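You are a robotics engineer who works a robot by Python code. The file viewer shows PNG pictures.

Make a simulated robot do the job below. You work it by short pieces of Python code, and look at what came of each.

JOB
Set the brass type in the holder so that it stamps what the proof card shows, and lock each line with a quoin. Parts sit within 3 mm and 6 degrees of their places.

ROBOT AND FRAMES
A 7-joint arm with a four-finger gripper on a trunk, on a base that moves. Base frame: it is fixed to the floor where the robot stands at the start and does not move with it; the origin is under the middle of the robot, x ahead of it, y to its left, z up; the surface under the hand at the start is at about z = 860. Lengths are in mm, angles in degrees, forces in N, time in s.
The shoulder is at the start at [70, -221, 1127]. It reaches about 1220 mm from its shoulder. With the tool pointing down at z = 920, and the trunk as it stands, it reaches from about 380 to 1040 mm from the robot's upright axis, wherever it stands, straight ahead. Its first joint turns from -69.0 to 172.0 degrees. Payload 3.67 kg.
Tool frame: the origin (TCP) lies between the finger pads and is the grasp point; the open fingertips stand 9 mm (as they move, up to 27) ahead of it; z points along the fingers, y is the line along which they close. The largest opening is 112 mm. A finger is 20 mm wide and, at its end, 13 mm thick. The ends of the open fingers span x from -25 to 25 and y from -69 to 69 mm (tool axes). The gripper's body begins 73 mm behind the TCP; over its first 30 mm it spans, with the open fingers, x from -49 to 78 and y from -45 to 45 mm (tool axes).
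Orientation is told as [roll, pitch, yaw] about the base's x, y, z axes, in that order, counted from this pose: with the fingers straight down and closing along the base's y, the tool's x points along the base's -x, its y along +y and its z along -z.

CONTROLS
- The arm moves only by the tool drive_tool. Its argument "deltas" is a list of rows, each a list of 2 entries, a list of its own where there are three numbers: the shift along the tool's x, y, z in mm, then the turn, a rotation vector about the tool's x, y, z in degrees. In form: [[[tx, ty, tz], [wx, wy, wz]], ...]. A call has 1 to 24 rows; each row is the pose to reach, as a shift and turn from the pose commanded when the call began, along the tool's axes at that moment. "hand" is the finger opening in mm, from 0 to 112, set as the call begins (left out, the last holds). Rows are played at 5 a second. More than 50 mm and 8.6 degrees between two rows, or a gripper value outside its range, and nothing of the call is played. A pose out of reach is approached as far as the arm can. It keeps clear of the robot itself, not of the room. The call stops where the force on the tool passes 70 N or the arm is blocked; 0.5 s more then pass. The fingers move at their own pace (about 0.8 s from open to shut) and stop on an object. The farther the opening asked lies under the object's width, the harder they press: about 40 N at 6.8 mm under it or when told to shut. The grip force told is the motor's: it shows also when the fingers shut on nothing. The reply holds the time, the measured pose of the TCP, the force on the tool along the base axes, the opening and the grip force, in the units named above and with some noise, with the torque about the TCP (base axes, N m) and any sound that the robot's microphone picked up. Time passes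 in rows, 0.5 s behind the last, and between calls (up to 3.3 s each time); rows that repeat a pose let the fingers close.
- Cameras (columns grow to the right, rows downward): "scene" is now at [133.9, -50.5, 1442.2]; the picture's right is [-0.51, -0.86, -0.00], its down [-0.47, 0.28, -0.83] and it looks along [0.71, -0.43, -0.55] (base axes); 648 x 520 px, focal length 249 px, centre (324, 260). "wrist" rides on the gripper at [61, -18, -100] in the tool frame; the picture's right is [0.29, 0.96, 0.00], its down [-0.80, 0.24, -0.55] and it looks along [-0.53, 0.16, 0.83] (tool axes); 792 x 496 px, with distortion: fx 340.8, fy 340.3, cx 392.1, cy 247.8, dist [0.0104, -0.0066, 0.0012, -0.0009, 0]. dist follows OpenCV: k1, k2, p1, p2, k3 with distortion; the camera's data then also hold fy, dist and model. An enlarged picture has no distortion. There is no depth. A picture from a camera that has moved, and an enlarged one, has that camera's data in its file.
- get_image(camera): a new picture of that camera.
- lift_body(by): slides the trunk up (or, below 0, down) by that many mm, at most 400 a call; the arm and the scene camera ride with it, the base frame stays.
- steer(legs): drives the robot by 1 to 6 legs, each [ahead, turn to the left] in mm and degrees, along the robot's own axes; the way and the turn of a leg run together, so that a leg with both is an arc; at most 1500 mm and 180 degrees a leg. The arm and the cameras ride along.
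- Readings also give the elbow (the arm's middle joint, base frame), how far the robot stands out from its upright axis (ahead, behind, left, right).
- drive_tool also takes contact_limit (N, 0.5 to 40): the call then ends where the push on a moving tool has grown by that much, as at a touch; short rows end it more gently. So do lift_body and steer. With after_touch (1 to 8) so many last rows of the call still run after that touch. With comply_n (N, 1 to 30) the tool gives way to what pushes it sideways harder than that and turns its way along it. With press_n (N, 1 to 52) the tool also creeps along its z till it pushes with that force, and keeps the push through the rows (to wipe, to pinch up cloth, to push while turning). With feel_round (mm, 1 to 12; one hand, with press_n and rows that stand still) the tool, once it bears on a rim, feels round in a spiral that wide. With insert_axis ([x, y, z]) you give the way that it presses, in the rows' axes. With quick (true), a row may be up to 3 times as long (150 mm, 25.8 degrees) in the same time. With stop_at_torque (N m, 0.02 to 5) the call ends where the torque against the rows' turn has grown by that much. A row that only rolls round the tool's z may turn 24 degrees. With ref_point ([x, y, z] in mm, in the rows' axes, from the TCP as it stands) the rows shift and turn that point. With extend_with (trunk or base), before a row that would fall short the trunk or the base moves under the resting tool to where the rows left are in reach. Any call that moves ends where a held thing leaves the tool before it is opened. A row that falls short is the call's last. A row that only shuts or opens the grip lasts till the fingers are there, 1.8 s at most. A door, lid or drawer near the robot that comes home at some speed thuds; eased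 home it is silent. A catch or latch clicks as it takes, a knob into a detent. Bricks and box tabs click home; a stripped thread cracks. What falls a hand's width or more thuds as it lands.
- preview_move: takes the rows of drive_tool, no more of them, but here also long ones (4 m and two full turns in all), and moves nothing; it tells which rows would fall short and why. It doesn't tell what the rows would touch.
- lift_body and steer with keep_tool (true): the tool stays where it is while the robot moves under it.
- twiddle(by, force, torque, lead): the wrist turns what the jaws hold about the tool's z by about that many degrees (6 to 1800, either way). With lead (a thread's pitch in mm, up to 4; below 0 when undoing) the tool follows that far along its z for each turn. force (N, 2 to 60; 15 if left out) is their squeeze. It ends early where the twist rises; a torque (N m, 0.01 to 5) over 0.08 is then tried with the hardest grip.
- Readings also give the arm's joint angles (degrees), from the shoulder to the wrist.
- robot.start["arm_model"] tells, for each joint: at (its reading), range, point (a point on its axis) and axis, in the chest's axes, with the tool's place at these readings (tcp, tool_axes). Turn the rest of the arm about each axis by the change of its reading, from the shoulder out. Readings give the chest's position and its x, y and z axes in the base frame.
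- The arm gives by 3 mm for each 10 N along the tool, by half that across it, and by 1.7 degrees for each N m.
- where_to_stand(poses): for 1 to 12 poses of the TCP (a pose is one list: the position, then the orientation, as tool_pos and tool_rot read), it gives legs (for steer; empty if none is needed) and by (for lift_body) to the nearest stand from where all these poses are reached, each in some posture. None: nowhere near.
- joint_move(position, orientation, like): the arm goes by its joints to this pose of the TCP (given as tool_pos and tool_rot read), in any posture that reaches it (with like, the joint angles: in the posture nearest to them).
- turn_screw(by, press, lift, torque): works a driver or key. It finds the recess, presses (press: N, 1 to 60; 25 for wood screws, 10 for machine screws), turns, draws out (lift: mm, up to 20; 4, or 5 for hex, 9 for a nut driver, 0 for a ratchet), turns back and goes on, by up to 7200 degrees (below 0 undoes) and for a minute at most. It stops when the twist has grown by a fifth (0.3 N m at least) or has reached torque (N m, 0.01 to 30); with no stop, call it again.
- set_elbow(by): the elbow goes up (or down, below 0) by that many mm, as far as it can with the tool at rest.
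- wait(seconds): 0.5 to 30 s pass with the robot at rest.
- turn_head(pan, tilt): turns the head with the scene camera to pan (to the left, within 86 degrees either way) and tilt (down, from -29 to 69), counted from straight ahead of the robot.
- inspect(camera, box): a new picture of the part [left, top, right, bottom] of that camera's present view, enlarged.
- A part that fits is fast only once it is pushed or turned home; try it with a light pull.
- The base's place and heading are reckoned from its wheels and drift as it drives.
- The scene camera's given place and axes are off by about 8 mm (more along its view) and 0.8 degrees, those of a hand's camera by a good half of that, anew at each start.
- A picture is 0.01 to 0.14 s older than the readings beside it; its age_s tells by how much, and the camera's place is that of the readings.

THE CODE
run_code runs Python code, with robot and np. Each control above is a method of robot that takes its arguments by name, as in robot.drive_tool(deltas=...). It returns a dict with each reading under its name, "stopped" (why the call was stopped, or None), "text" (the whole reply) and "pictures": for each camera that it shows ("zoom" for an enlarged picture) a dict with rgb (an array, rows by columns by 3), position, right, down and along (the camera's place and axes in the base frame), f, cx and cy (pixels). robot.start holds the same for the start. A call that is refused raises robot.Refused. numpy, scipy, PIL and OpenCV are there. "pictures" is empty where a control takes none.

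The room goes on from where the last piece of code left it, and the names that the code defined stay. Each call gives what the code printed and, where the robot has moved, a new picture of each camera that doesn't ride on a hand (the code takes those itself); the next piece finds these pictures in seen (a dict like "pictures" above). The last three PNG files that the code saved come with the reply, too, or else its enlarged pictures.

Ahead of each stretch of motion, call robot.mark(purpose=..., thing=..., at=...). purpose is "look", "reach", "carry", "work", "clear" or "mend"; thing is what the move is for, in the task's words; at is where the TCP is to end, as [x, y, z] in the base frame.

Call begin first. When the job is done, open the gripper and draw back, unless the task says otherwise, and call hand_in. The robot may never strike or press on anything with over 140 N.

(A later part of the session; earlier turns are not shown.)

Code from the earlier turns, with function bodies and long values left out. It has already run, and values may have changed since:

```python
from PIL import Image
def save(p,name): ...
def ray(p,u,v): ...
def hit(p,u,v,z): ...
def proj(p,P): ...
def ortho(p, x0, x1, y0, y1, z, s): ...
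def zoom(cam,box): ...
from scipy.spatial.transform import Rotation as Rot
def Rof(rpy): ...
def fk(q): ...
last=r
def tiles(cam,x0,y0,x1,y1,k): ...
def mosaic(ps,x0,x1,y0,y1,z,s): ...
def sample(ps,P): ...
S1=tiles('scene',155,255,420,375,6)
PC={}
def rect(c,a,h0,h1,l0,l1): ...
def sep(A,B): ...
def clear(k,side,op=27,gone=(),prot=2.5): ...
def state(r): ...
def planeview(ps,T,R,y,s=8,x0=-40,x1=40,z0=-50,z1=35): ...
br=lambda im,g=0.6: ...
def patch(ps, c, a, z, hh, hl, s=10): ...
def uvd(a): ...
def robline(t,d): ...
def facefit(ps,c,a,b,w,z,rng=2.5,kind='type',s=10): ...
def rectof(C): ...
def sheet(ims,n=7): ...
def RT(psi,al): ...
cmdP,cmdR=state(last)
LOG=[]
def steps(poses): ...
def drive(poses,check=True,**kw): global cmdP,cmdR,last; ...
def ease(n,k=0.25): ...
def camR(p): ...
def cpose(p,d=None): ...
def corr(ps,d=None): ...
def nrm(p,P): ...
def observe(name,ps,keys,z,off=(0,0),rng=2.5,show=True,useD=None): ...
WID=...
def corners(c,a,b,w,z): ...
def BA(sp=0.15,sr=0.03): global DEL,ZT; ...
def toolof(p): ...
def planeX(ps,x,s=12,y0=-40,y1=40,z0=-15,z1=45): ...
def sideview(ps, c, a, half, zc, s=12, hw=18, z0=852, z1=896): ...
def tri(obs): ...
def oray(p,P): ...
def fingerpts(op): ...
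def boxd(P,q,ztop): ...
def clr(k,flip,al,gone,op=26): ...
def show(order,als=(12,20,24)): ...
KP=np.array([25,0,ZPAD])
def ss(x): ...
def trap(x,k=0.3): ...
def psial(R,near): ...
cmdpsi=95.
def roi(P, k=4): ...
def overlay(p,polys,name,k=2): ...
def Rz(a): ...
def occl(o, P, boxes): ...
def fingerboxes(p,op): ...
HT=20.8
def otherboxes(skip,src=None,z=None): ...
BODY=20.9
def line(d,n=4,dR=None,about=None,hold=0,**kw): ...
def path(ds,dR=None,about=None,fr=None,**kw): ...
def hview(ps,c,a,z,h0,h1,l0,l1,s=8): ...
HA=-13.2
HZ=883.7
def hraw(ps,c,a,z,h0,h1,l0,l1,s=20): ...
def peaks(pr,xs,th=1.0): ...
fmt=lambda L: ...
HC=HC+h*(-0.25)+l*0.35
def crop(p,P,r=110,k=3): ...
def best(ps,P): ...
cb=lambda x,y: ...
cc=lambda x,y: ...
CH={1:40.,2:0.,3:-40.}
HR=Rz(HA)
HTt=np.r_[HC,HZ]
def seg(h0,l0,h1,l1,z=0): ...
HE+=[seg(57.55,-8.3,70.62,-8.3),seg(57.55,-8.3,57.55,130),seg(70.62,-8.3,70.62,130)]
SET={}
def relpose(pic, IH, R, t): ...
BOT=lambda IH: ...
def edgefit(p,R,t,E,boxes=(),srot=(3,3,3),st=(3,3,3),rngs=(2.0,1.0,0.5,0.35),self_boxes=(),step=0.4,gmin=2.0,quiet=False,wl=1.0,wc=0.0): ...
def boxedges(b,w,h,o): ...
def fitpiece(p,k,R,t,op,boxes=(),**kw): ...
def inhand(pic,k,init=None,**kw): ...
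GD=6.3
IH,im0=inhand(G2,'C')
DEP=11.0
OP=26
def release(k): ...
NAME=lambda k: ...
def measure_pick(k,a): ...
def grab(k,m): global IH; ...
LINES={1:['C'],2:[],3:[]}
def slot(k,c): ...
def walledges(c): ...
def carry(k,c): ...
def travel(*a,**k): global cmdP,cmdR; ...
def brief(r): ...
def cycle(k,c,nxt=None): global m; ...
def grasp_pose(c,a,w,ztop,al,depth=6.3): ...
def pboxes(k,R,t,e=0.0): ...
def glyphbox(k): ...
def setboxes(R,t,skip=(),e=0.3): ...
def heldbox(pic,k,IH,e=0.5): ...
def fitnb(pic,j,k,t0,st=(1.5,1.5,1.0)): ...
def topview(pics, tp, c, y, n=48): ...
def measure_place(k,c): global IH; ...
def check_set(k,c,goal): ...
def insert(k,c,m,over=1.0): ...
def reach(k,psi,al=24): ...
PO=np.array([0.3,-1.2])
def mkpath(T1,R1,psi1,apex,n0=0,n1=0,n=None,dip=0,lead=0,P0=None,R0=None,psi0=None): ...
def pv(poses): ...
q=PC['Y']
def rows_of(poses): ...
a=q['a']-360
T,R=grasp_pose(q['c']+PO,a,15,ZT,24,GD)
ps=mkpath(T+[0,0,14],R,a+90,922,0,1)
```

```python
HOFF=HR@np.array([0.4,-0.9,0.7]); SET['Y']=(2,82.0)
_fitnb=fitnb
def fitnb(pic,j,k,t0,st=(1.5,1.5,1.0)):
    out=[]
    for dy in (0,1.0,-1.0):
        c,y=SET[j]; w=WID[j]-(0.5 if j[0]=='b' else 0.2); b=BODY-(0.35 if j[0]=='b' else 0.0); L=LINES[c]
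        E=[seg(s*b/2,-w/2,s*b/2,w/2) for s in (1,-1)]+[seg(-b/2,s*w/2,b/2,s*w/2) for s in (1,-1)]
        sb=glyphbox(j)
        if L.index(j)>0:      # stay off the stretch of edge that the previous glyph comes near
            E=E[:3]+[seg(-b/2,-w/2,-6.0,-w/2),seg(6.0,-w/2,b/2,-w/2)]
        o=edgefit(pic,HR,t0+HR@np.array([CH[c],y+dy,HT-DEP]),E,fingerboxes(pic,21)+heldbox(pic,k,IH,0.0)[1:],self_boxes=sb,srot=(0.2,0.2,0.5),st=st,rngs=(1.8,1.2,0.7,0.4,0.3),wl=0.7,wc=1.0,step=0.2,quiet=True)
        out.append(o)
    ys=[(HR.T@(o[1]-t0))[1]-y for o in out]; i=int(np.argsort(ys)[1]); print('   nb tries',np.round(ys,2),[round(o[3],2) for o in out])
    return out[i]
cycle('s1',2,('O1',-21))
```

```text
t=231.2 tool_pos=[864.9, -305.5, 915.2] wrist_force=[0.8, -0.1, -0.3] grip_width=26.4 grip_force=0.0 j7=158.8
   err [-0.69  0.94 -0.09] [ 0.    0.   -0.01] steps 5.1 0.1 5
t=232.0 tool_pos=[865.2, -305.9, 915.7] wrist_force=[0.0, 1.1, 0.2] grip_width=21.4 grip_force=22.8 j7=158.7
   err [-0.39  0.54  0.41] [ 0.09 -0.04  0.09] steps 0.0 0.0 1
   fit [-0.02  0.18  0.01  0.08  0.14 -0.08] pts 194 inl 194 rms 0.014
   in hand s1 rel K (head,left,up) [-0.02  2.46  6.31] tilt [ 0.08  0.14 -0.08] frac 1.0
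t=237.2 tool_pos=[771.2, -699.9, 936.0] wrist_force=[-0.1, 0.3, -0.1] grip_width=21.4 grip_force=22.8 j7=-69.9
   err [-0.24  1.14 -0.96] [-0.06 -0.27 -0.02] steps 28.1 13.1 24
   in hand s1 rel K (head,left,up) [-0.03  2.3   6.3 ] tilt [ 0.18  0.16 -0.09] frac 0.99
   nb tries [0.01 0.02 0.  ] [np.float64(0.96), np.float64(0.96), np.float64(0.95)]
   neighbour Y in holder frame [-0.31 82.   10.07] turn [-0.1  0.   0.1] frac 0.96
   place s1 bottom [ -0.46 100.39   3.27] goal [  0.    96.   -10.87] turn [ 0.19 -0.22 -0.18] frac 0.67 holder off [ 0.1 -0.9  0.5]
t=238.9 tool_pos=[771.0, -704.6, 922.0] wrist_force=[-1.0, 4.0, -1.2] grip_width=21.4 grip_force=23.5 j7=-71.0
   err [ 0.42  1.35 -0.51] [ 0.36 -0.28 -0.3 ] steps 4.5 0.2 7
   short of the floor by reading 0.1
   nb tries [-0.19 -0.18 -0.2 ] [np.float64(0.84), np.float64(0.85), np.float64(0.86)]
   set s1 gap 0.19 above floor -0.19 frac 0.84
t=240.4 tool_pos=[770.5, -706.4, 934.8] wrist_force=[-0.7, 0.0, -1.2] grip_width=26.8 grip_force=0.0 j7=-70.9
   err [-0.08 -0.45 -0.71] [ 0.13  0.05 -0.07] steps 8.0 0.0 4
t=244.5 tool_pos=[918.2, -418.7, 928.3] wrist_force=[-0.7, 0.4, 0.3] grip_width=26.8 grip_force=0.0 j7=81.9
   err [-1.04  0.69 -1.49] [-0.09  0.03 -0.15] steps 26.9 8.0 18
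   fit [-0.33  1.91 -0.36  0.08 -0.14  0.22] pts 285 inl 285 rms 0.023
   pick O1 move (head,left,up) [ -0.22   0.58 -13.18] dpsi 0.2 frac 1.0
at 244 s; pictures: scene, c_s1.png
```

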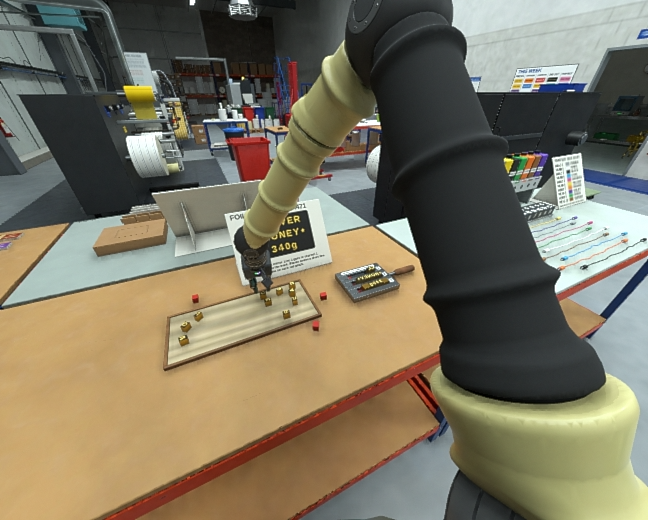

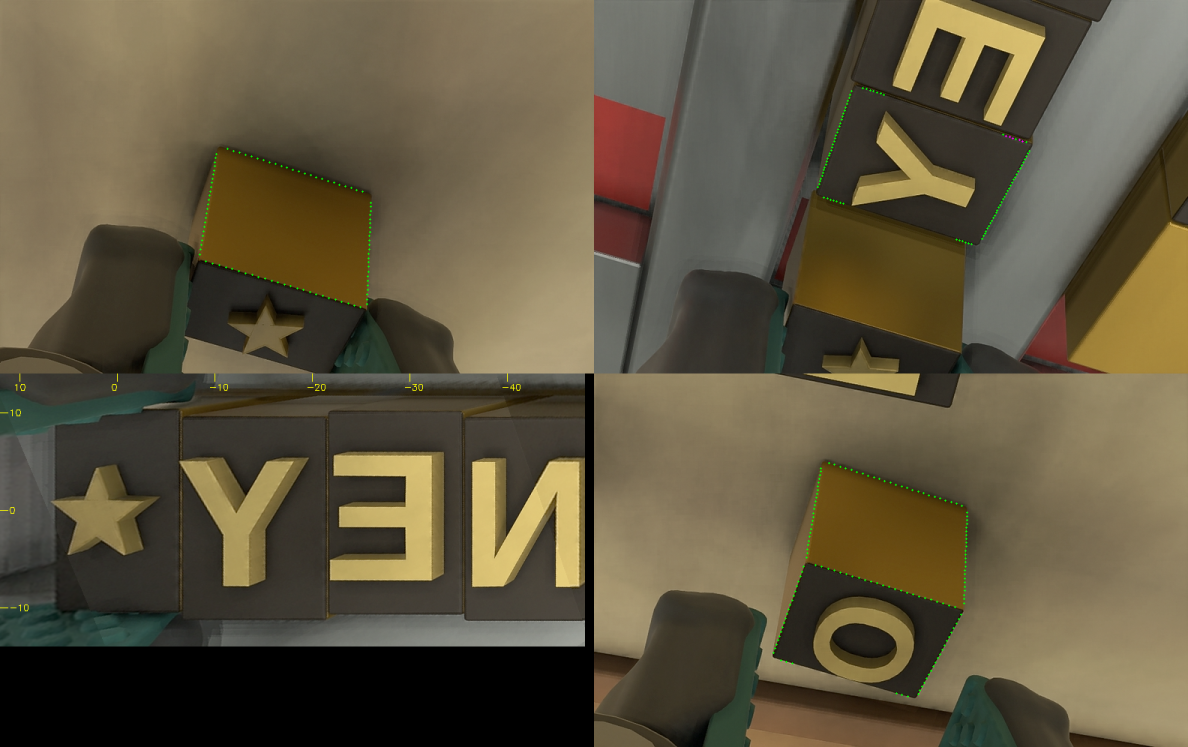

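```python
cycle('O1',1,('V',174))
cycle('V',1,('E2',167))
```

```text
t=245.9 tool_pos=[918.3, -418.6, 916.3] wrist_force=[-0.3, 0.2, 0.2] grip_width=26.8 grip_force=0.1 j7=82.8
   err [-1.26  0.53  0.14] [0.06 0.08 0.23] steps 4.6 0.1 5
t=246.7 tool_pos=[918.4, -418.9, 916.2] wrist_force=[-0.8, 0.1, 1.0] grip_width=20.9 grip_force=23.1 j7=82.7
   err [-1.16  0.23  0.04] [0.18 0.15 0.27] steps 0.0 0.0 1
   fit [-0.01  0.26 -1.02  0.01 -0.14  0.06] pts 194 inl 194 rms 0.013
   in hand O1 rel K (head,left,up) [-0.01  4.57  5.28] tilt [ 0.01 -0.14  0.06] frac 1.0
t=251.4 tool_pos=[798.0, -765.0, 937.3] wrist_force=[-0.2, 1.2, -0.4] grip_width=20.9 grip_force=23.3 j7=-77.9
   err [ 0.27 -1.38 -0.67] [ 0.14  0.15 -0.02] steps 30.3 7.9 21
   in hand O1 rel K (head,left,up) [-0.01  4.47  5.32] tilt [ 0.4  -0.16  0.06] frac 1.0
   nb tries [1.18 1.19 1.16] [np.float64(0.93), np.float64(0.93), np.float64(0.92)]
   neighbour L in holder frame [39.88 28.64  9.9 ] turn [-0.1 -0.   0. ] frac 0.93
   place O1 bottom [40.11 46.6   3.54] goal [ 40.    43.64 -10.95] turn [0.39 0.01 0.08] frac 1.0 holder off [-0.8 -0.2  0.8]
t=253.0 tool_pos=[796.9, -767.3, 924.2] wrist_force=[-0.9, 1.1, -0.2] grip_width=20.9 grip_force=23.3 j7=-78.8
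   err [0.03 0.37 0.95] [0.44 0.12 0.01] steps 4.5 0.2 7
   short of the floor by reading 1.4
   nb tries [-0.06 -0.05 -0.05] [np.float64(0.76), np.float64(0.76), np.float64(0.76)]
   set O1 gap 0.05 above floor 0.32 frac 0.76
t=254.6 tool_pos=[798.1, -768.2, 935.2] wrist_force=[-0.3, -0.4, 0.2] grip_width=26.7 grip_force=0.1 j7=-78.0
   err [ 1.23 -0.53 -1.05] [ 0.05 -0.25  0.21] steps 8.0 0.0 4
t=259.6 tool_pos=[865.7, -161.1, 930.2] wrist_force=[0.4, 0.1, -0.8] grip_width=26.7 grip_force=0.0 j7=-125.0
   err [0.49 1.1  0.41] [ 0.36 -0.04  0.3 ] steps 40.7 6.4 22
   fit [-2.12 -0.2  -0.27  0.02 -0.16  0.28] pts 280 inl 280 rms 0.026
   pick V move (head,left,up) [ -0.9    0.98 -15.48] dpsi -0.07 frac 1.0
t=260.9 tool_pos=[863.9, -162.2, 915.5] wrist_force=[-0.1, 0.4, 0.3] grip_width=26.7 grip_force=0.2 j7=-125.0
   err [-0.39  0.45  1.07] [0.17 0.08 0.22] steps 5.4 0.0 5
t=261.7 tool_pos=[864.1, -161.6, 914.8] wrist_force=[-0.6, 0.4, 0.5] grip_width=21.2 grip_force=23.3 j7=-124.9
   err [-0.19  1.05  0.37] [-0.05 -0.3   0.2 ] steps 0.0 0.0 1
   fit [-0.07 -0.12  0.66 -0.02 -0.21 -0.09] pts 194 inl 194 rms 0.018
   in hand V rel K (head,left,up) [-0.07  3.7   6.96] tilt [-0.02 -0.21 -0.09] frac 1.0
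t=267.0 tool_pos=[801.5, -747.3, 936.8] wrist_force=[0.5, 0.0, -0.6] grip_width=21.2 grip_force=22.7 j7=-76.1
   err [-0.23 -0.56  0.51] [-0.24 -0.13 -0.18] steps 41.2 6.7 24
   in hand V rel K (head,left,up) [-0.06  3.64  7.06] tilt [ 0.1  -0.22 -0.1 ] frac 1.0
   nb tries [-0.27  1.57 -0.27] [np.float64(1.0), np.float64(0.94), np.float64(1.0)]
   neighbour O1 in holder frame [40.41 43.18  9.99] turn [-0.1  0.   0.2] frac 1.0
   place V bottom [39.57 63.41  4.77] goal [ 40.    59.68 -10.91] turn [ 0.06 -0.43 -0.16] frac 1.0 holder off [-0.  -1.2  0.2]
t=268.9 tool_pos=[801.4, -750.4, 921.8] wrist_force=[0.0, 2.7, 0.4] grip_width=21.2 grip_force=22.8 j7=-77.5
   err [0.42 1.17 1.04] [ 0.13  0.12 -0.07] steps 4.5 0.1 7
   short of the floor by reading 0.7
   nb tries [-0.16 -0.14 -0.17] [np.float64(0.84), np.float64(0.82), np.float64(0.84)]
   set V gap 0.16 above floor 0.64 frac 0.84
t=270.3 tool_pos=[799.5, -751.3, 934.6] wrist_force=[-0.6, -0.5, 1.1] grip_width=26.4 grip_force=0.0 j7=-76.6
   err [-1.48  0.27  0.84] [ 0.2   0.01 -0.11] steps 8.0 0.0 4
t=274.2 tool_pos=[861.4, -413.6, 930.6] wrist_force=[-0.6, 0.8, 0.7] grip_width=26.4 grip_force=0.1 j7=-133.7
   err [-0.4  -0.19  0.81] [0.02 0.1  0.25] steps 30.2 7.8 17
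   fit [-1.49  0.52 -1.05  0.04 -0.14  0.05] pts 269 inl 268 rms 0.025
   pick E2 move (head,left,up) [  0.71  -0.33 -15.6 ] dpsi -0.2 frac 1.0
at 274 s; pictures: scene, c_O1.png, c_V.png
```

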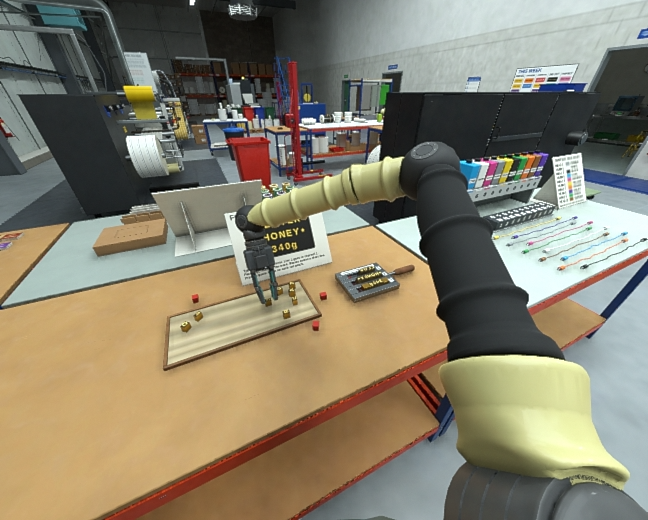

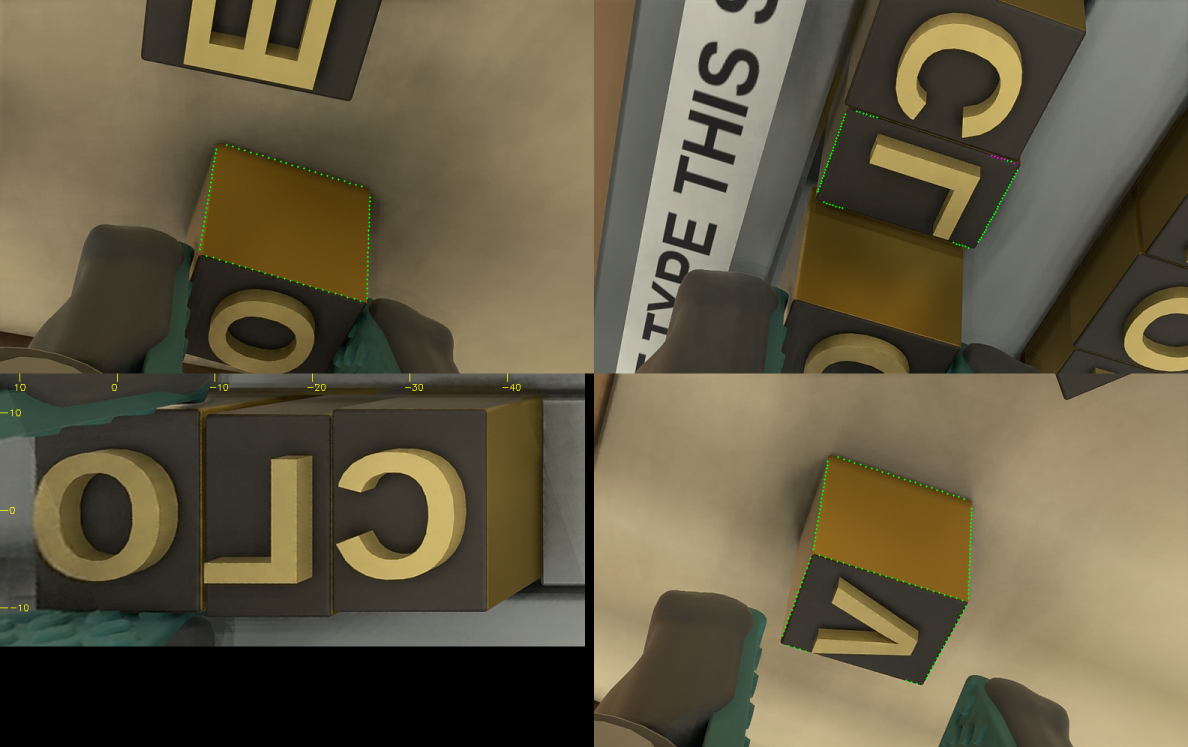

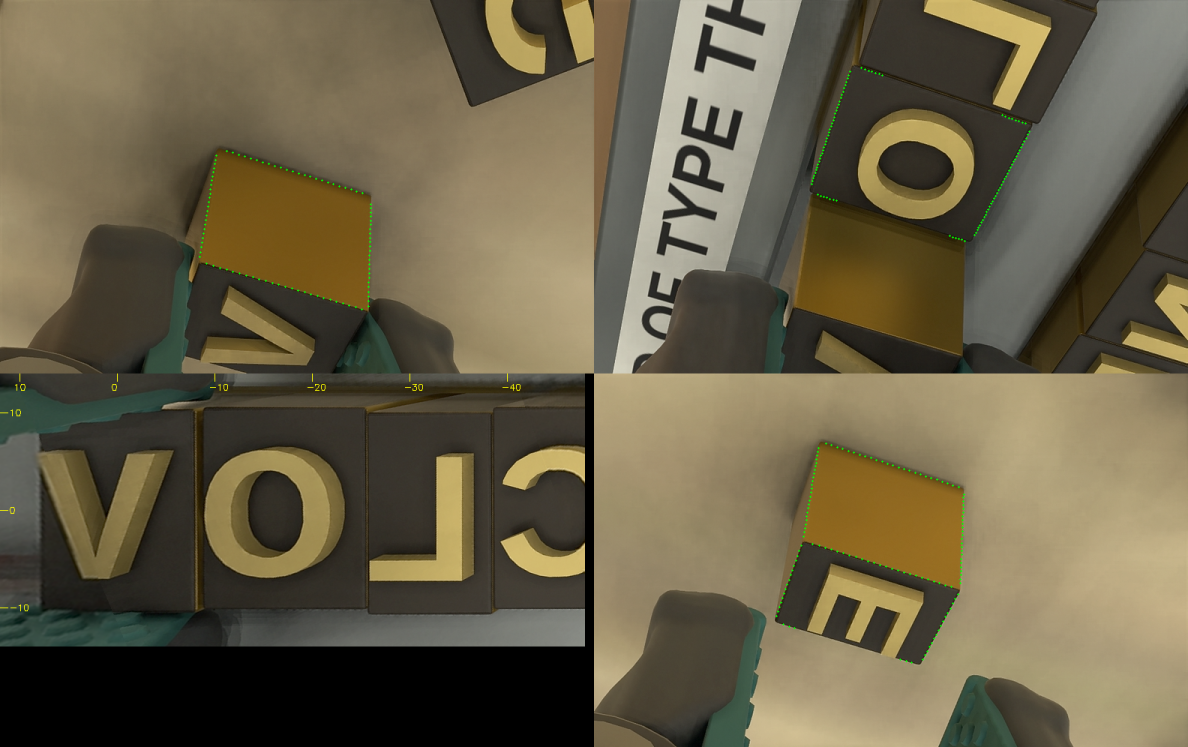

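```python
cycle('E2',1,('R',165))
cycle('R',1,None)
w7=robot.get_image(camera='wrist')['pictures']['wrist']; save(w7,'w.png')
```

```text
t=275.4 tool_pos=[862.0, -412.5, 917.1] wrist_force=[-0.1, 0.3, 0.0] grip_width=26.4 grip_force=0.0 j7=-133.9
   err [-0.16  0.3   2.67] [0.02 0.07 0.27] steps 5.5 0.1 5
t=276.3 tool_pos=[861.9, -412.0, 916.6] wrist_force=[-0.9, 0.0, 0.1] grip_width=20.9 grip_force=23.2 j7=-133.9
   err [-0.26  0.8   2.17] [0.1  0.05 0.33] steps 0.0 0.0 1
   fit [-0.04  0.1  -0.15 -0.03  0.04 -0.05] pts 194 inl 194 rms 0.009
   in hand E2 rel K (head,left,up) [-0.04  2.88  6.15] tilt [-0.03  0.04 -0.05] frac 1.0
t=280.7 tool_pos=[803.4, -731.5, 936.6] wrist_force=[-0.1, 0.1, -0.7] grip_width=20.9 grip_force=23.0 j7=-75.4
   err [-2.02 -0.22 -0.53] [ 0.36 -0.08  0.2 ] steps 28.5 7.8 20
   in hand E2 rel K (head,left,up) [-0.02  2.81  6.22] tilt [ 0.06  0.05 -0.05] frac 1.0
   nb tries [0.21 0.22 0.21] [np.float64(0.97), np.float64(0.96), np.float64(0.97)]
   neighbour V in holder frame [40.39 59.75  9.99] turn [-0.1  0.   0. ] frac 0.97
   place E2 bottom [38.97 78.49  4.2 ] goal [ 40.    74.75 -10.9 ] turn [ 0.07 -0.04  0.22] frac 0.99 holder off [-0.4 -0.7  1.4]
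t=282.3 tool_pos=[804.3, -735.1, 921.8] wrist_force=[0.6, 3.7, 0.0] grip_width=20.9 grip_force=23.0 j7=-76.1
   err [-0.48  1.08 -0.06] [ 0.29 -0.07  0.06] steps 4.5 0.2 7
   short of the floor by reading 0.3
   nb tries [-0.15  0.03 -0.01] [np.float64(0.8), np.float64(0.78), np.float64(0.81)]
   set E2 gap 0.01 above floor 0.58 frac 0.81
t=283.7 tool_pos=[806.0, -736.4, 935.9] wrist_force=[0.3, -0.4, 0.7] grip_width=26.6 grip_force=0.2 j7=-75.4
   err [ 1.22 -0.22  1.04] [ 0.04  0.18 -0.26] steps 8.0 0.0 4
t=287.2 tool_pos=[780.8, -433.9, 930.2] wrist_force=[-0.7, 0.3, 1.0] grip_width=26.6 grip_force=0.1 j7=-127.4
   err [ 0.92 -0.36  0.41] [-0.18  0.05 -0.07] steps 28.6 8.1 16
   fit [-0.96 -0.31 -0.52  0.07 -0.16  0.03] pts 276 inl 276 rms 0.028
   pick R move (head,left,up) [ -0.02   1.62 -15.18] dpsi 0.09 frac 1.0
t=288.7 tool_pos=[778.9, -432.8, 915.2] wrist_force=[0.2, 0.3, -0.1] grip_width=26.6 grip_force=0.0 j7=-127.1
   err [0.31 0.46 0.47] [ 0.11 -0.14 -0.36] steps 5.3 0.1 5
t=289.5 tool_pos=[778.4, -432.9, 915.6] wrist_force=[0.0, 0.5, 0.8] grip_width=21.2 grip_force=23.1 j7=-127.1
   err [-0.19  0.36  0.87] [-0.04  0.01 -0.08] steps 0.0 0.0 1
   fit [-0.04 -0.16  0.36  0.06 -0.19  0.02] pts 194 inl 194 rms 0.015
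   in hand R rel K (head,left,up) [-0.04  3.12  6.66] tilt [ 0.06 -0.19  0.02] frac 1.0
t=293.7 tool_pos=[809.2, -718.2, 937.5] wrist_force=[-0.2, 0.7, -0.7] grip_width=21.2 grip_force=23.0 j7=-74.5
   err [ 0.61 -0.81  0.88] [0.02 0.09 0.04] steps 27.0 8.1 19
   in hand R rel K (head,left,up) [-0.03  3.05  6.75] tilt [ 0.01 -0.2   0.01] frac 1.0
   nb tries [0.26 0.26 0.25] [np.float64(0.92), np.float64(0.93), np.float64(0.92)]
   neighbour E2 in holder frame [40.36 74.71 10.07] turn [-0.1 -0.   0. ] frac 0.92
   place R bottom [39.9  92.35  4.92] goal [ 40.    89.21 -10.87] turn [-0.03 -0.14  0.23] frac 0.94 holder off [ 0.1 -0.6 -0.3]
t=295.3 tool_pos=[808.0, -721.7, 921.7] wrist_force=[0.1, 1.4, -0.7] grip_width=21.2 grip_force=23.0 j7=-74.9
   err [0.04 0.01 0.61] [ 0.12  0.13 -0.  ] steps 4.5 0.2 7
   short of the floor by reading -0.0
   nb tries [-0.15 -0.13 -0.15] [np.float64(0.72), np.float64(0.73), np.float64(0.72)]
   set R gap 0.15 above floor 0.32 frac 0.72
t=297.0 tool_pos=[807.4, -722.3, 934.1] wrist_force=[0.7, -0.3, -0.2] grip_width=26.7 grip_force=0.0 j7=-74.3
   err [-0.56 -0.59  0.01] [ 0.12  0.13 -0.1 ] steps 8.0 0.0 4
at 297 s; pictures: scene, c_E2.png, c_R.png, w.png
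```

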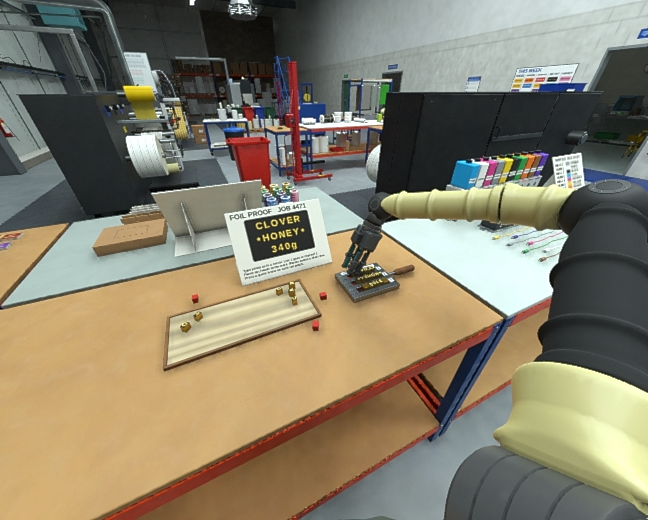

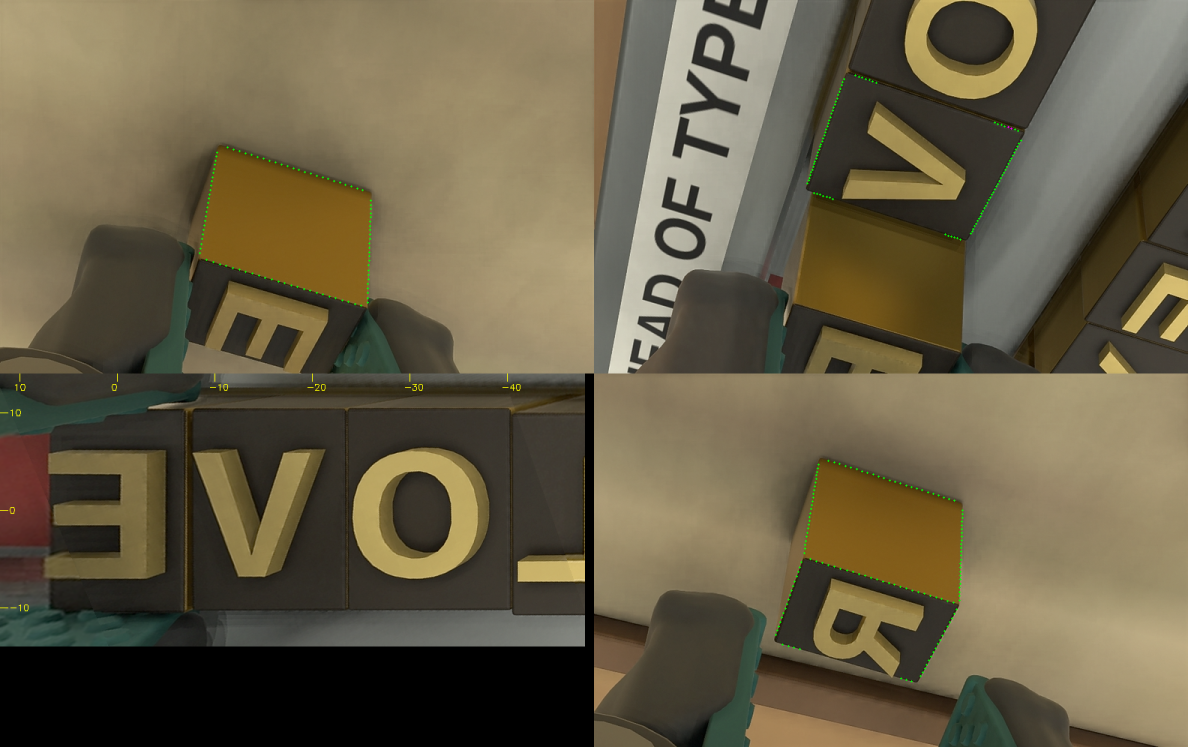

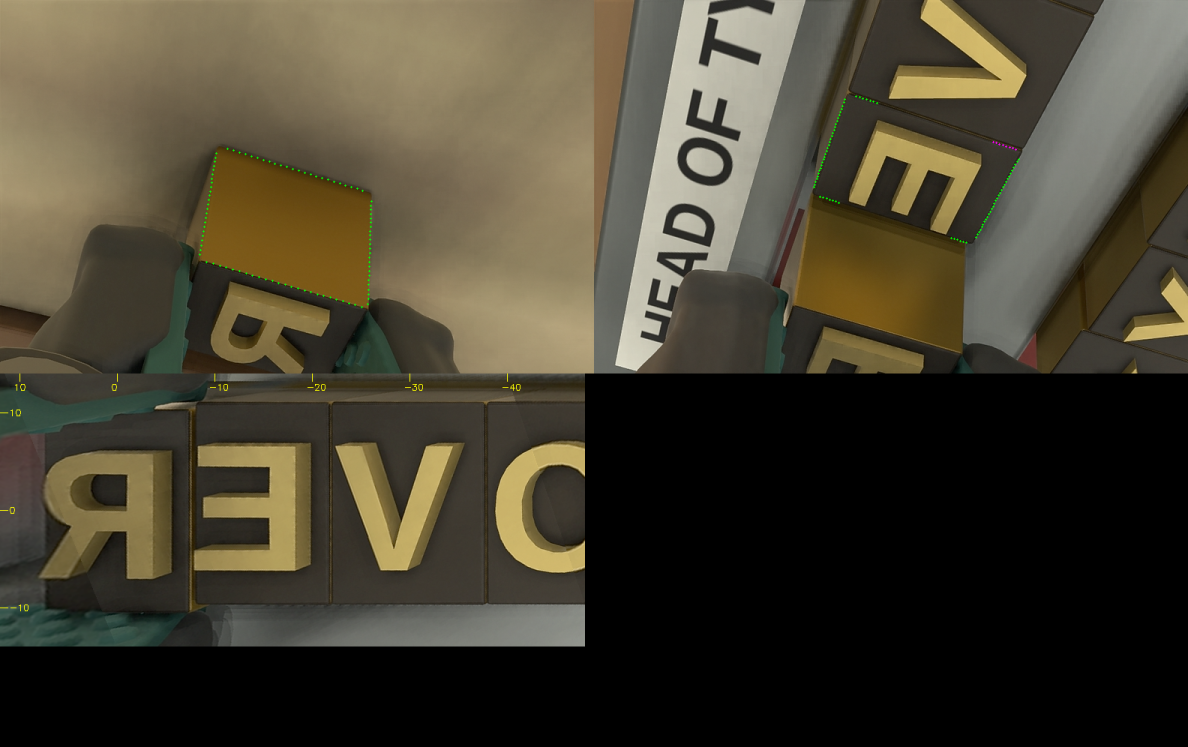

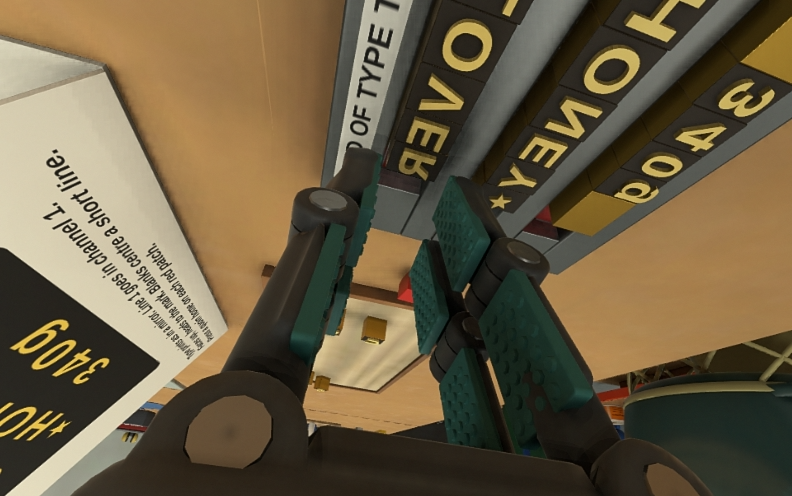

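```python
W7=tiles('wrist',330,20,700,285,4)
p7=zoom('wrist',[335,80,533,204]); _IH=IH; IH=(np.eye(3),np.array([0,0,-500.]))
Rn,tn,im,fr=fitnb(p7,'R','R',HTt+HOFF); t7=tn-HR@np.array([40,SET['R'][1],HT-DEP]); print(HR.T@(t7-HTt),SET)
Rn2,tn2,im2,fr=fitnb(p7,'E2','R',HTt+HOFF); print(HR.T@(tn2-tn)); IH=_IH
Image.fromarray(hview(corr(W7),t7[:2],HA,t7[2],-75,78,80,160,s=8)).save('o1.png')
S3=tiles('scene',330,250,420,310,6)
Image.fromarray(hview(S3,HC,HA,HZ+9.8,-85,90,-40,165,s=6)).save('o2.png')
SQ=[zoom('scene',[280,270,388,356]),zoom('scene',[150,265,258,351])]
QP={'qa':(np.array([704.3,-484.0]),-42.),'qb':(np.array([1041.4,-230.7]),-13.),'qc':(np.array([794.2,-578.]),71.3)}
Image.fromarray(sheet([patch(ps,c,a,881,25,25,6) for ps in (S1,SQ) for c,a in QP.values()],3)).save('q.png')
```

```text
nb tries [ 1.47  1.54 -0.66] [np.float64(0.97), np.float64(0.96), np.float64(0.89)]
[1.59447775 0.56868318 1.68676301] {'C': (1, 13.7), 'L': (1, 28.2), 'b1': (3, 12.6), '3': (3, 31.6), '4': (3, 45.2), '0': (3, np.float64(58.71407626355548)), 'g': (3, np.float64(71.71407626355548)), 'b2': (3, np.float64(90.48914572665343)), 's2': (2, 6.9), 'H': (2, 20.9), 'O2': (2, 36.9), 'N': (2, 52.9), 'E1': (2, 67.6), 'Y': (2, 82.0), 's1': (2, np.float64(96.0)), 'O1': (1, np.float64(43.2)), 'V': (1, np.float64(59.7)), 'E2': (1, np.float64(74.7)), 'R': (1, np.float64(89.2))}
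   nb tries [ 1.32  1.33 -1.  ] [np.float64(0.84), np.float64(0.84), np.float64(0.98)]
[  0.61690806 -14.64541275   0.16385969]
at 297 s; pictures: o1.png, o2.png, q.png
```

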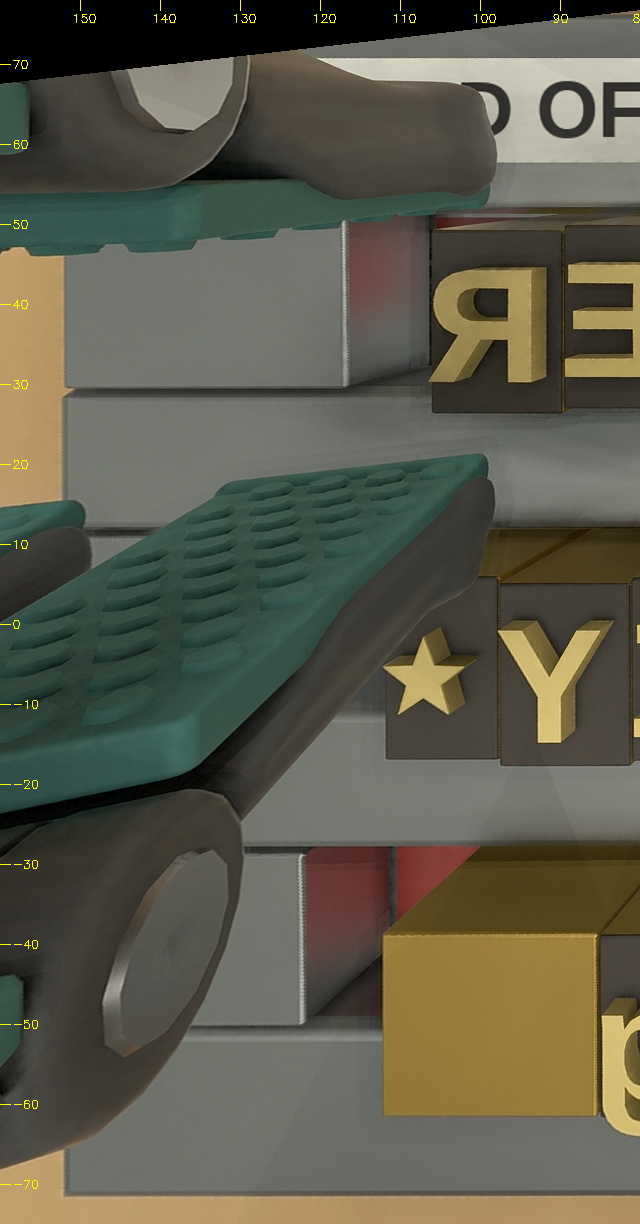

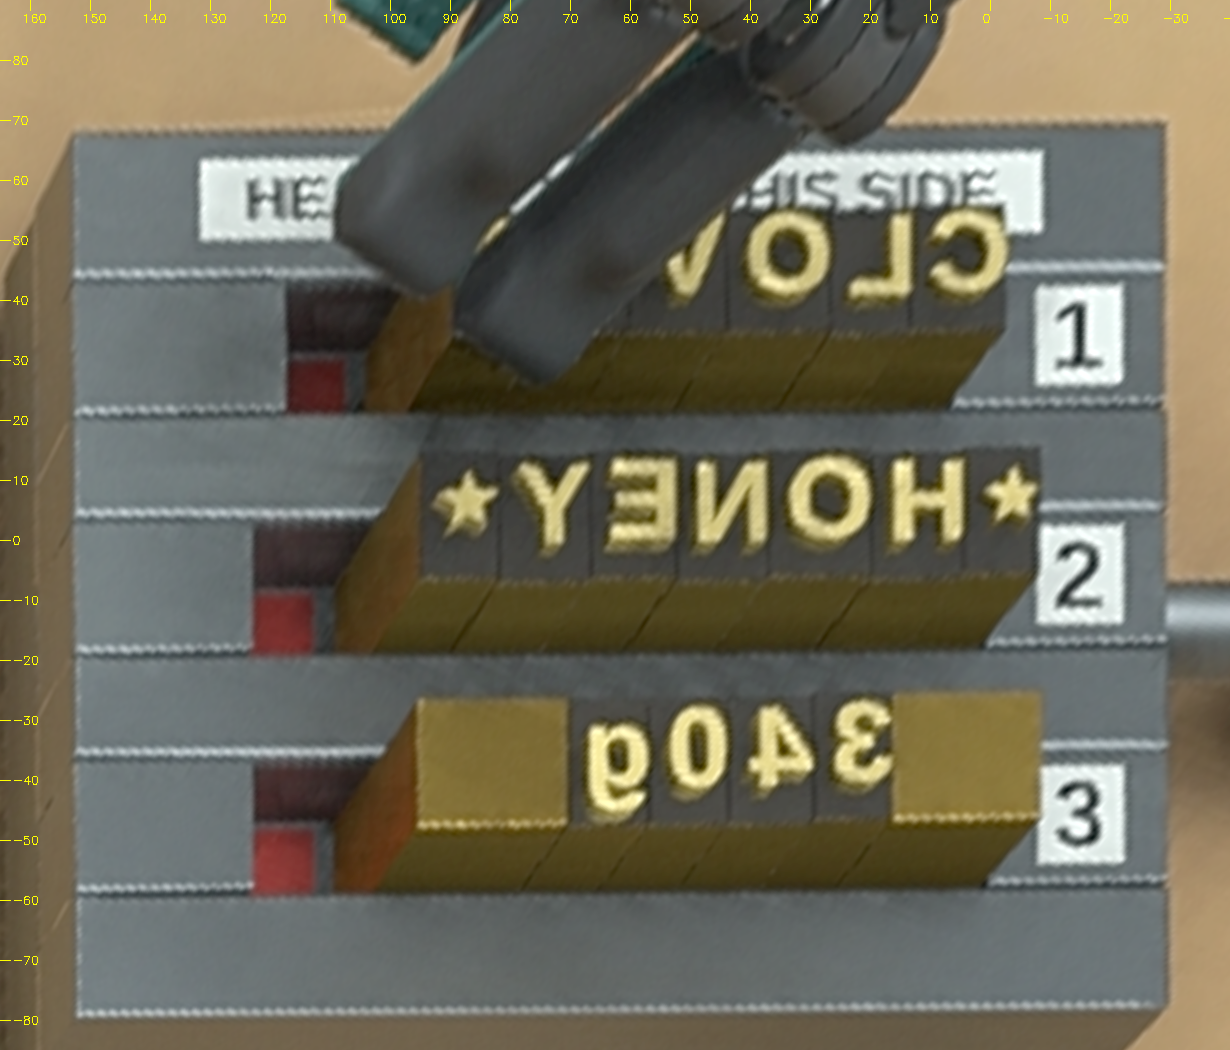

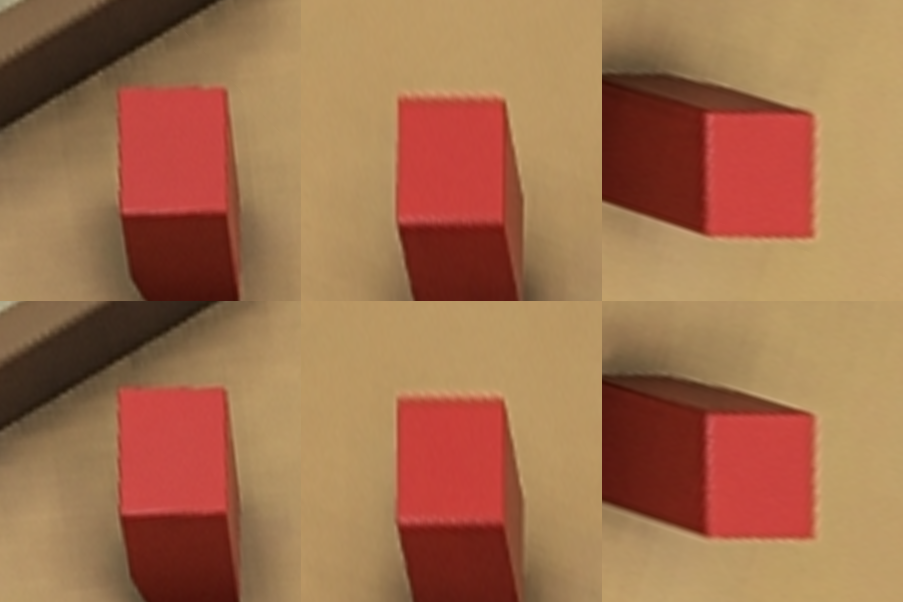

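```python
QW,QB,QH,QK,QF=17.7,20.7,20.3,12.0,12.0; QZ=881.0; QD=5.6; QAL=10
for k in QP: WID[k]=QW
def qedges(foot=True):
    b,w=QB/2,QW/2; V=lambda *a:np.array(a,float)
    E=[(V(s*b,-w,0),V(s*b,w,0)) for s in (1,-1)]+[(V(-b,s*w,0),V(b,s*w,0)) for s in (1,-1)]+[(V(s*b,-w,0),V(s*b,-w,-QK)) for s in (1,-1)]
    if foot: E+=[(V(s*b,-w,-QK),V(s*b,-QF/2,-QH)) for s in (1,-1)]+[(V(-b,-QF/2,-QH),V(b,-QF/2,-QH))]
    return E
def qpose(c,a,ztop,al):
    R=RT(a+90,al); h,l=uvd(a); K=np.r_[c-l*(QW/2-(QD*np.tan(np.radians(al))+1.5)),ztop-QD]
    return K-R@KP,R
def qmeasure(k,a):
    pic=zoom('wrist',[325,90,523,214]); T,R=toolof(pic); c=QP[k][0]
    R_,t_,im,fr=edgefit(pic,Rz(a),np.r_[c,QZ],qedges(),fingerboxes(pic,OP+2),srot=(0.2,0.2,3),rngs=(3.5,2,1,0.5,0.35),wl=0.4,wc=1.0)
    a1=np.degrees(np.arctan2(R_[1,0],R_[0,0])); Tg,Rg=qpose(t_[:2],a1,t_[2],QAL); d=(Tg+Rg@KP)-(T+R@KP); dpsi=(a1+90-psial(R,0)[0]+180)%360-180
    print('   quoin at',t_.round(2),'move',(Rz(a1).T@d).round(2),'dpsi',round(dpsi,2),'frac',round(fr,2)); return d,dpsi,fr,im
def qreach(k,psi):
    c,a=QP[k]; a=a+180*round((psi-90-a)/180); T,R=qpose(c+PO,a,QZ,QAL)
    robot.mark(purpose='reach',thing='quoin',at=[float(x) for x in T])
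    travel(T+[0,0,15],R,a+90,apex=920,n0=0,n1=1)
    return qmeasure(k,a)
m=qreach('qc',161); Image.fromarray(m[3]).save('z.png')
```

```text
t=300.6 tool_pos=[778.1, -572.7, 919.9] wrist_force=[-0.1, 0.3, 0.0] grip_width=26.7 grip_force=0.0 j7=-130.1
   err [-2.04  2.52  0.05] [-0.15  0.16  0.03] steps 14.8 8.0 16
   fit [-1.56 -1.74 -0.06  0.3  -0.09 -0.72] pts 310 inl 283 rms 0.039
   quoin at [ 795.35 -580.03  880.94] move [ -0.73  -2.33 -15.39] dpsi -0.9 frac 0.91
at 301 s; pictures: scene, z.png
```

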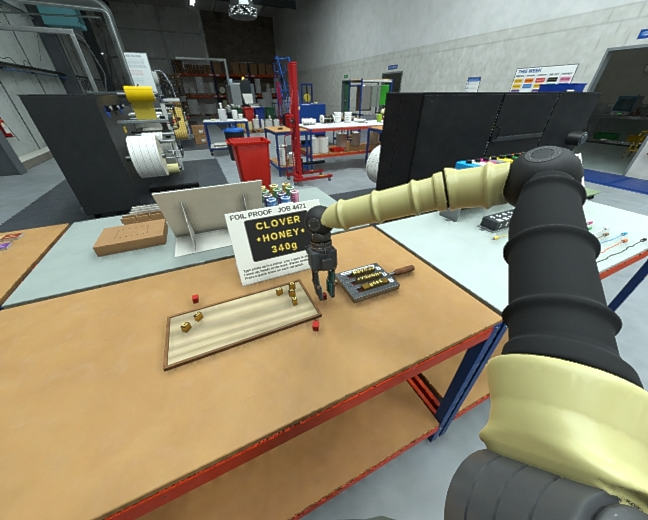

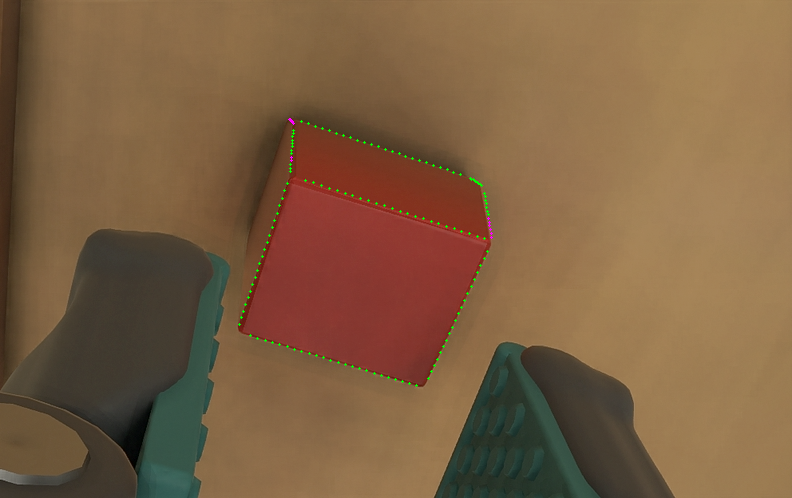

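```python
def qinhand(pic,init=None,boxes=(),**kw):
    T,R=toolof(pic)
    if init is None:
        Tg,Rg=qpose(np.zeros(2),0,0,QAL); init=(Rg.T,Rg.T@(-Tg))
    kw.setdefault('srot',(1.0,0.25,0.25)); kw.setdefault('st',(0.15,1.5,1.5)); kw.setdefault('rngs',(1.8,0.9,0.5,0.35))
    R_,t_,im,fr=edgefit(pic,R@init[0],T+R@init[1],qedges(),fingerboxes(pic,21)+list(boxes),wl=0.4,wc=1.0,quiet=True,**kw)
    Rh,th=R.T@R_,R.T@(t_-T); L=RT(90,QAL)
    print('   quoin in hand rel K',(L@(th-KP)).round(2),'tilt',Rot.from_matrix(L@Rh).as_euler('xyz',degrees=True).round(2),'frac',round(fr,2))
    return (Rh,th),im
QBOX=[325,95,523,219]
def qgrab(k,m):
    global IH
    d,dpsi,fr,im=m
    assert fr>0.75 and np.linalg.norm(d[:2])<4.5 and abs(d[2]+15)<3 and abs(dpsi)<3, 'check the pick'
    xy=np.r_[d[:2],0]; z=np.array([0,0,d[2]])
    r=path([xy*0.7+z*0.1,xy+z*0.35,xy+z*0.7,xy+z*0.93,xy+z],dR=Rz(dpsi),fr=[0.7,1],contact_limit=6)
    assert not r['stopped'],'touched on the way down'
    r=path([[0,0,0]],hand=11)
    assert 18<r['grip_width']<22.5 and r['grip_force']>20,'grip'
    IH,im2=qinhand(zoom('wrist',QBOX)); return im2
WALL={1:116.6,2:122.1,3:122.1}
def qholder(c): return [seg(CH[c]-10.7,WALL[c]+1,CH[c]-10.7,151)]+[seg(-71,151.8,75,151.8)]
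def qmeasure_place(k,c):
    global IH
    pic=zoom('wrist',[330,70,528,194]); wide=zoom('wrist',[335,30,731,278]); t0=HTt+HOFF
    IH,im0=qinhand(zoom('wrist',QBOX),IH,boxes=setboxes(HR,t0,e=1.5),rngs=(0.6,0.35),st=(0.1,0.3,0.3),srot=(0.5,0.1,0.1))
    j=LINES[c][-1]; off=np.array([CH[c],SET[j][1],HT-DEP])
    Rn,tn,im1,fr1=fitnb(pic,j,k,t0); t0=tn-HR@off
    R_,t_,im,fr=edgefit(wide,HR,t0,HE+walledges(c)+qholder(c),fingerboxes(pic,21)+heldbox(pic,k,IH)+setboxes(HR,t0,e=1),srot=(0.05,0.05,0.1),st=(1,0.3,0.4),rngs=(1.0,0.5,0.35),gmin=5)
    nb=R_.T@(tn-t_); T,Rt=toolof(pic); top=R_.T@(T+Rt@IH[1]-t_); e=Rot.from_matrix(R_.T@Rt@IH[0]).as_euler('xyz',degrees=True)
    goal=np.array([CH[c],WALL[c]-QW/2-0.7,QH-DEP])
    print('   neighbour',j,nb.round(2),round(fr1,2),'quoin top',top.round(2),'goal',goal.round(2),'turn',e.round(2),'holder off',(HR.T@(t_-HTt)).round(1))
    return top,e,goal,fr1,sheet([im1,im],2)
def qcarry(k,c):
    R1=RT(HA+90,QAL); T1=HTt+HR@np.array([CH[c],WALL[c]-QW/2-0.2,QH+6.0])-R1@IH[1]
    robot.mark(purpose='carry',thing='quoin',at=[float(x) for x in T1+[0,0,-16]])
    travel(T1,R1,HA+90,apex=930,n0=1,n1=2)
    return qmeasure_place(k,c)
im=qgrab('qc',m); Image.fromarray(im).save('g.png')
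m=qcarry('qc',1); Image.fromarray(m[4]).save('z.png')
```

```text
t=302.1 tool_pos=[782.3, -575.0, 903.5] wrist_force=[0.4, 0.1, -0.1] grip_width=26.7 grip_force=0.0 j7=-129.6
   err [ 0.71  0.62 -0.98] [-0.01  0.08  0.11] steps 5.4 0.6 5
t=302.6 tool_pos=[782.5, -575.5, 904.0] wrist_force=[0.3, -0.3, -0.5] grip_width=21.3 grip_force=34.2 j7=-129.7
   err [ 0.91  0.12 -0.48] [0.08 0.05 0.09] steps 0.0 0.0 1
   quoin in hand rel K [0.19 7.17 5.78] tilt [ 0.41 -0.13  0.06] frac 0.88
t=306.3 tool_pos=[814.3, -699.3, 934.9] wrist_force=[0.4, -0.1, 0.9] grip_width=21.3 grip_force=34.9 j7=-63.5
   err [ 1.57 -0.26  1.23] [-0.02 -0.1   0.08] steps 26.5 8.3 17
   quoin in hand rel K [0.24 7.15 5.8 ] tilt [ 0.15 -0.13  0.04] frac 0.9
   nb tries [ 0.6   0.61 -0.97] [np.float64(0.97), np.float64(0.97), np.float64(0.45)]
   fit [ 0.08  0.52 -0.15 -0.01 -0.01 -0.09] pts 580 inl 477 rms 0.021
   neighbour R [39.78 88.74  9.95] 0.97 quoin top [ 40.35 107.03  25.88] goal [ 40.   107.05   9.3 ] turn [ 0.16 -0.31  0.16] holder off [-0.8  0.2  1. ]
at 306 s; pictures: scene, g.png, z.png
```

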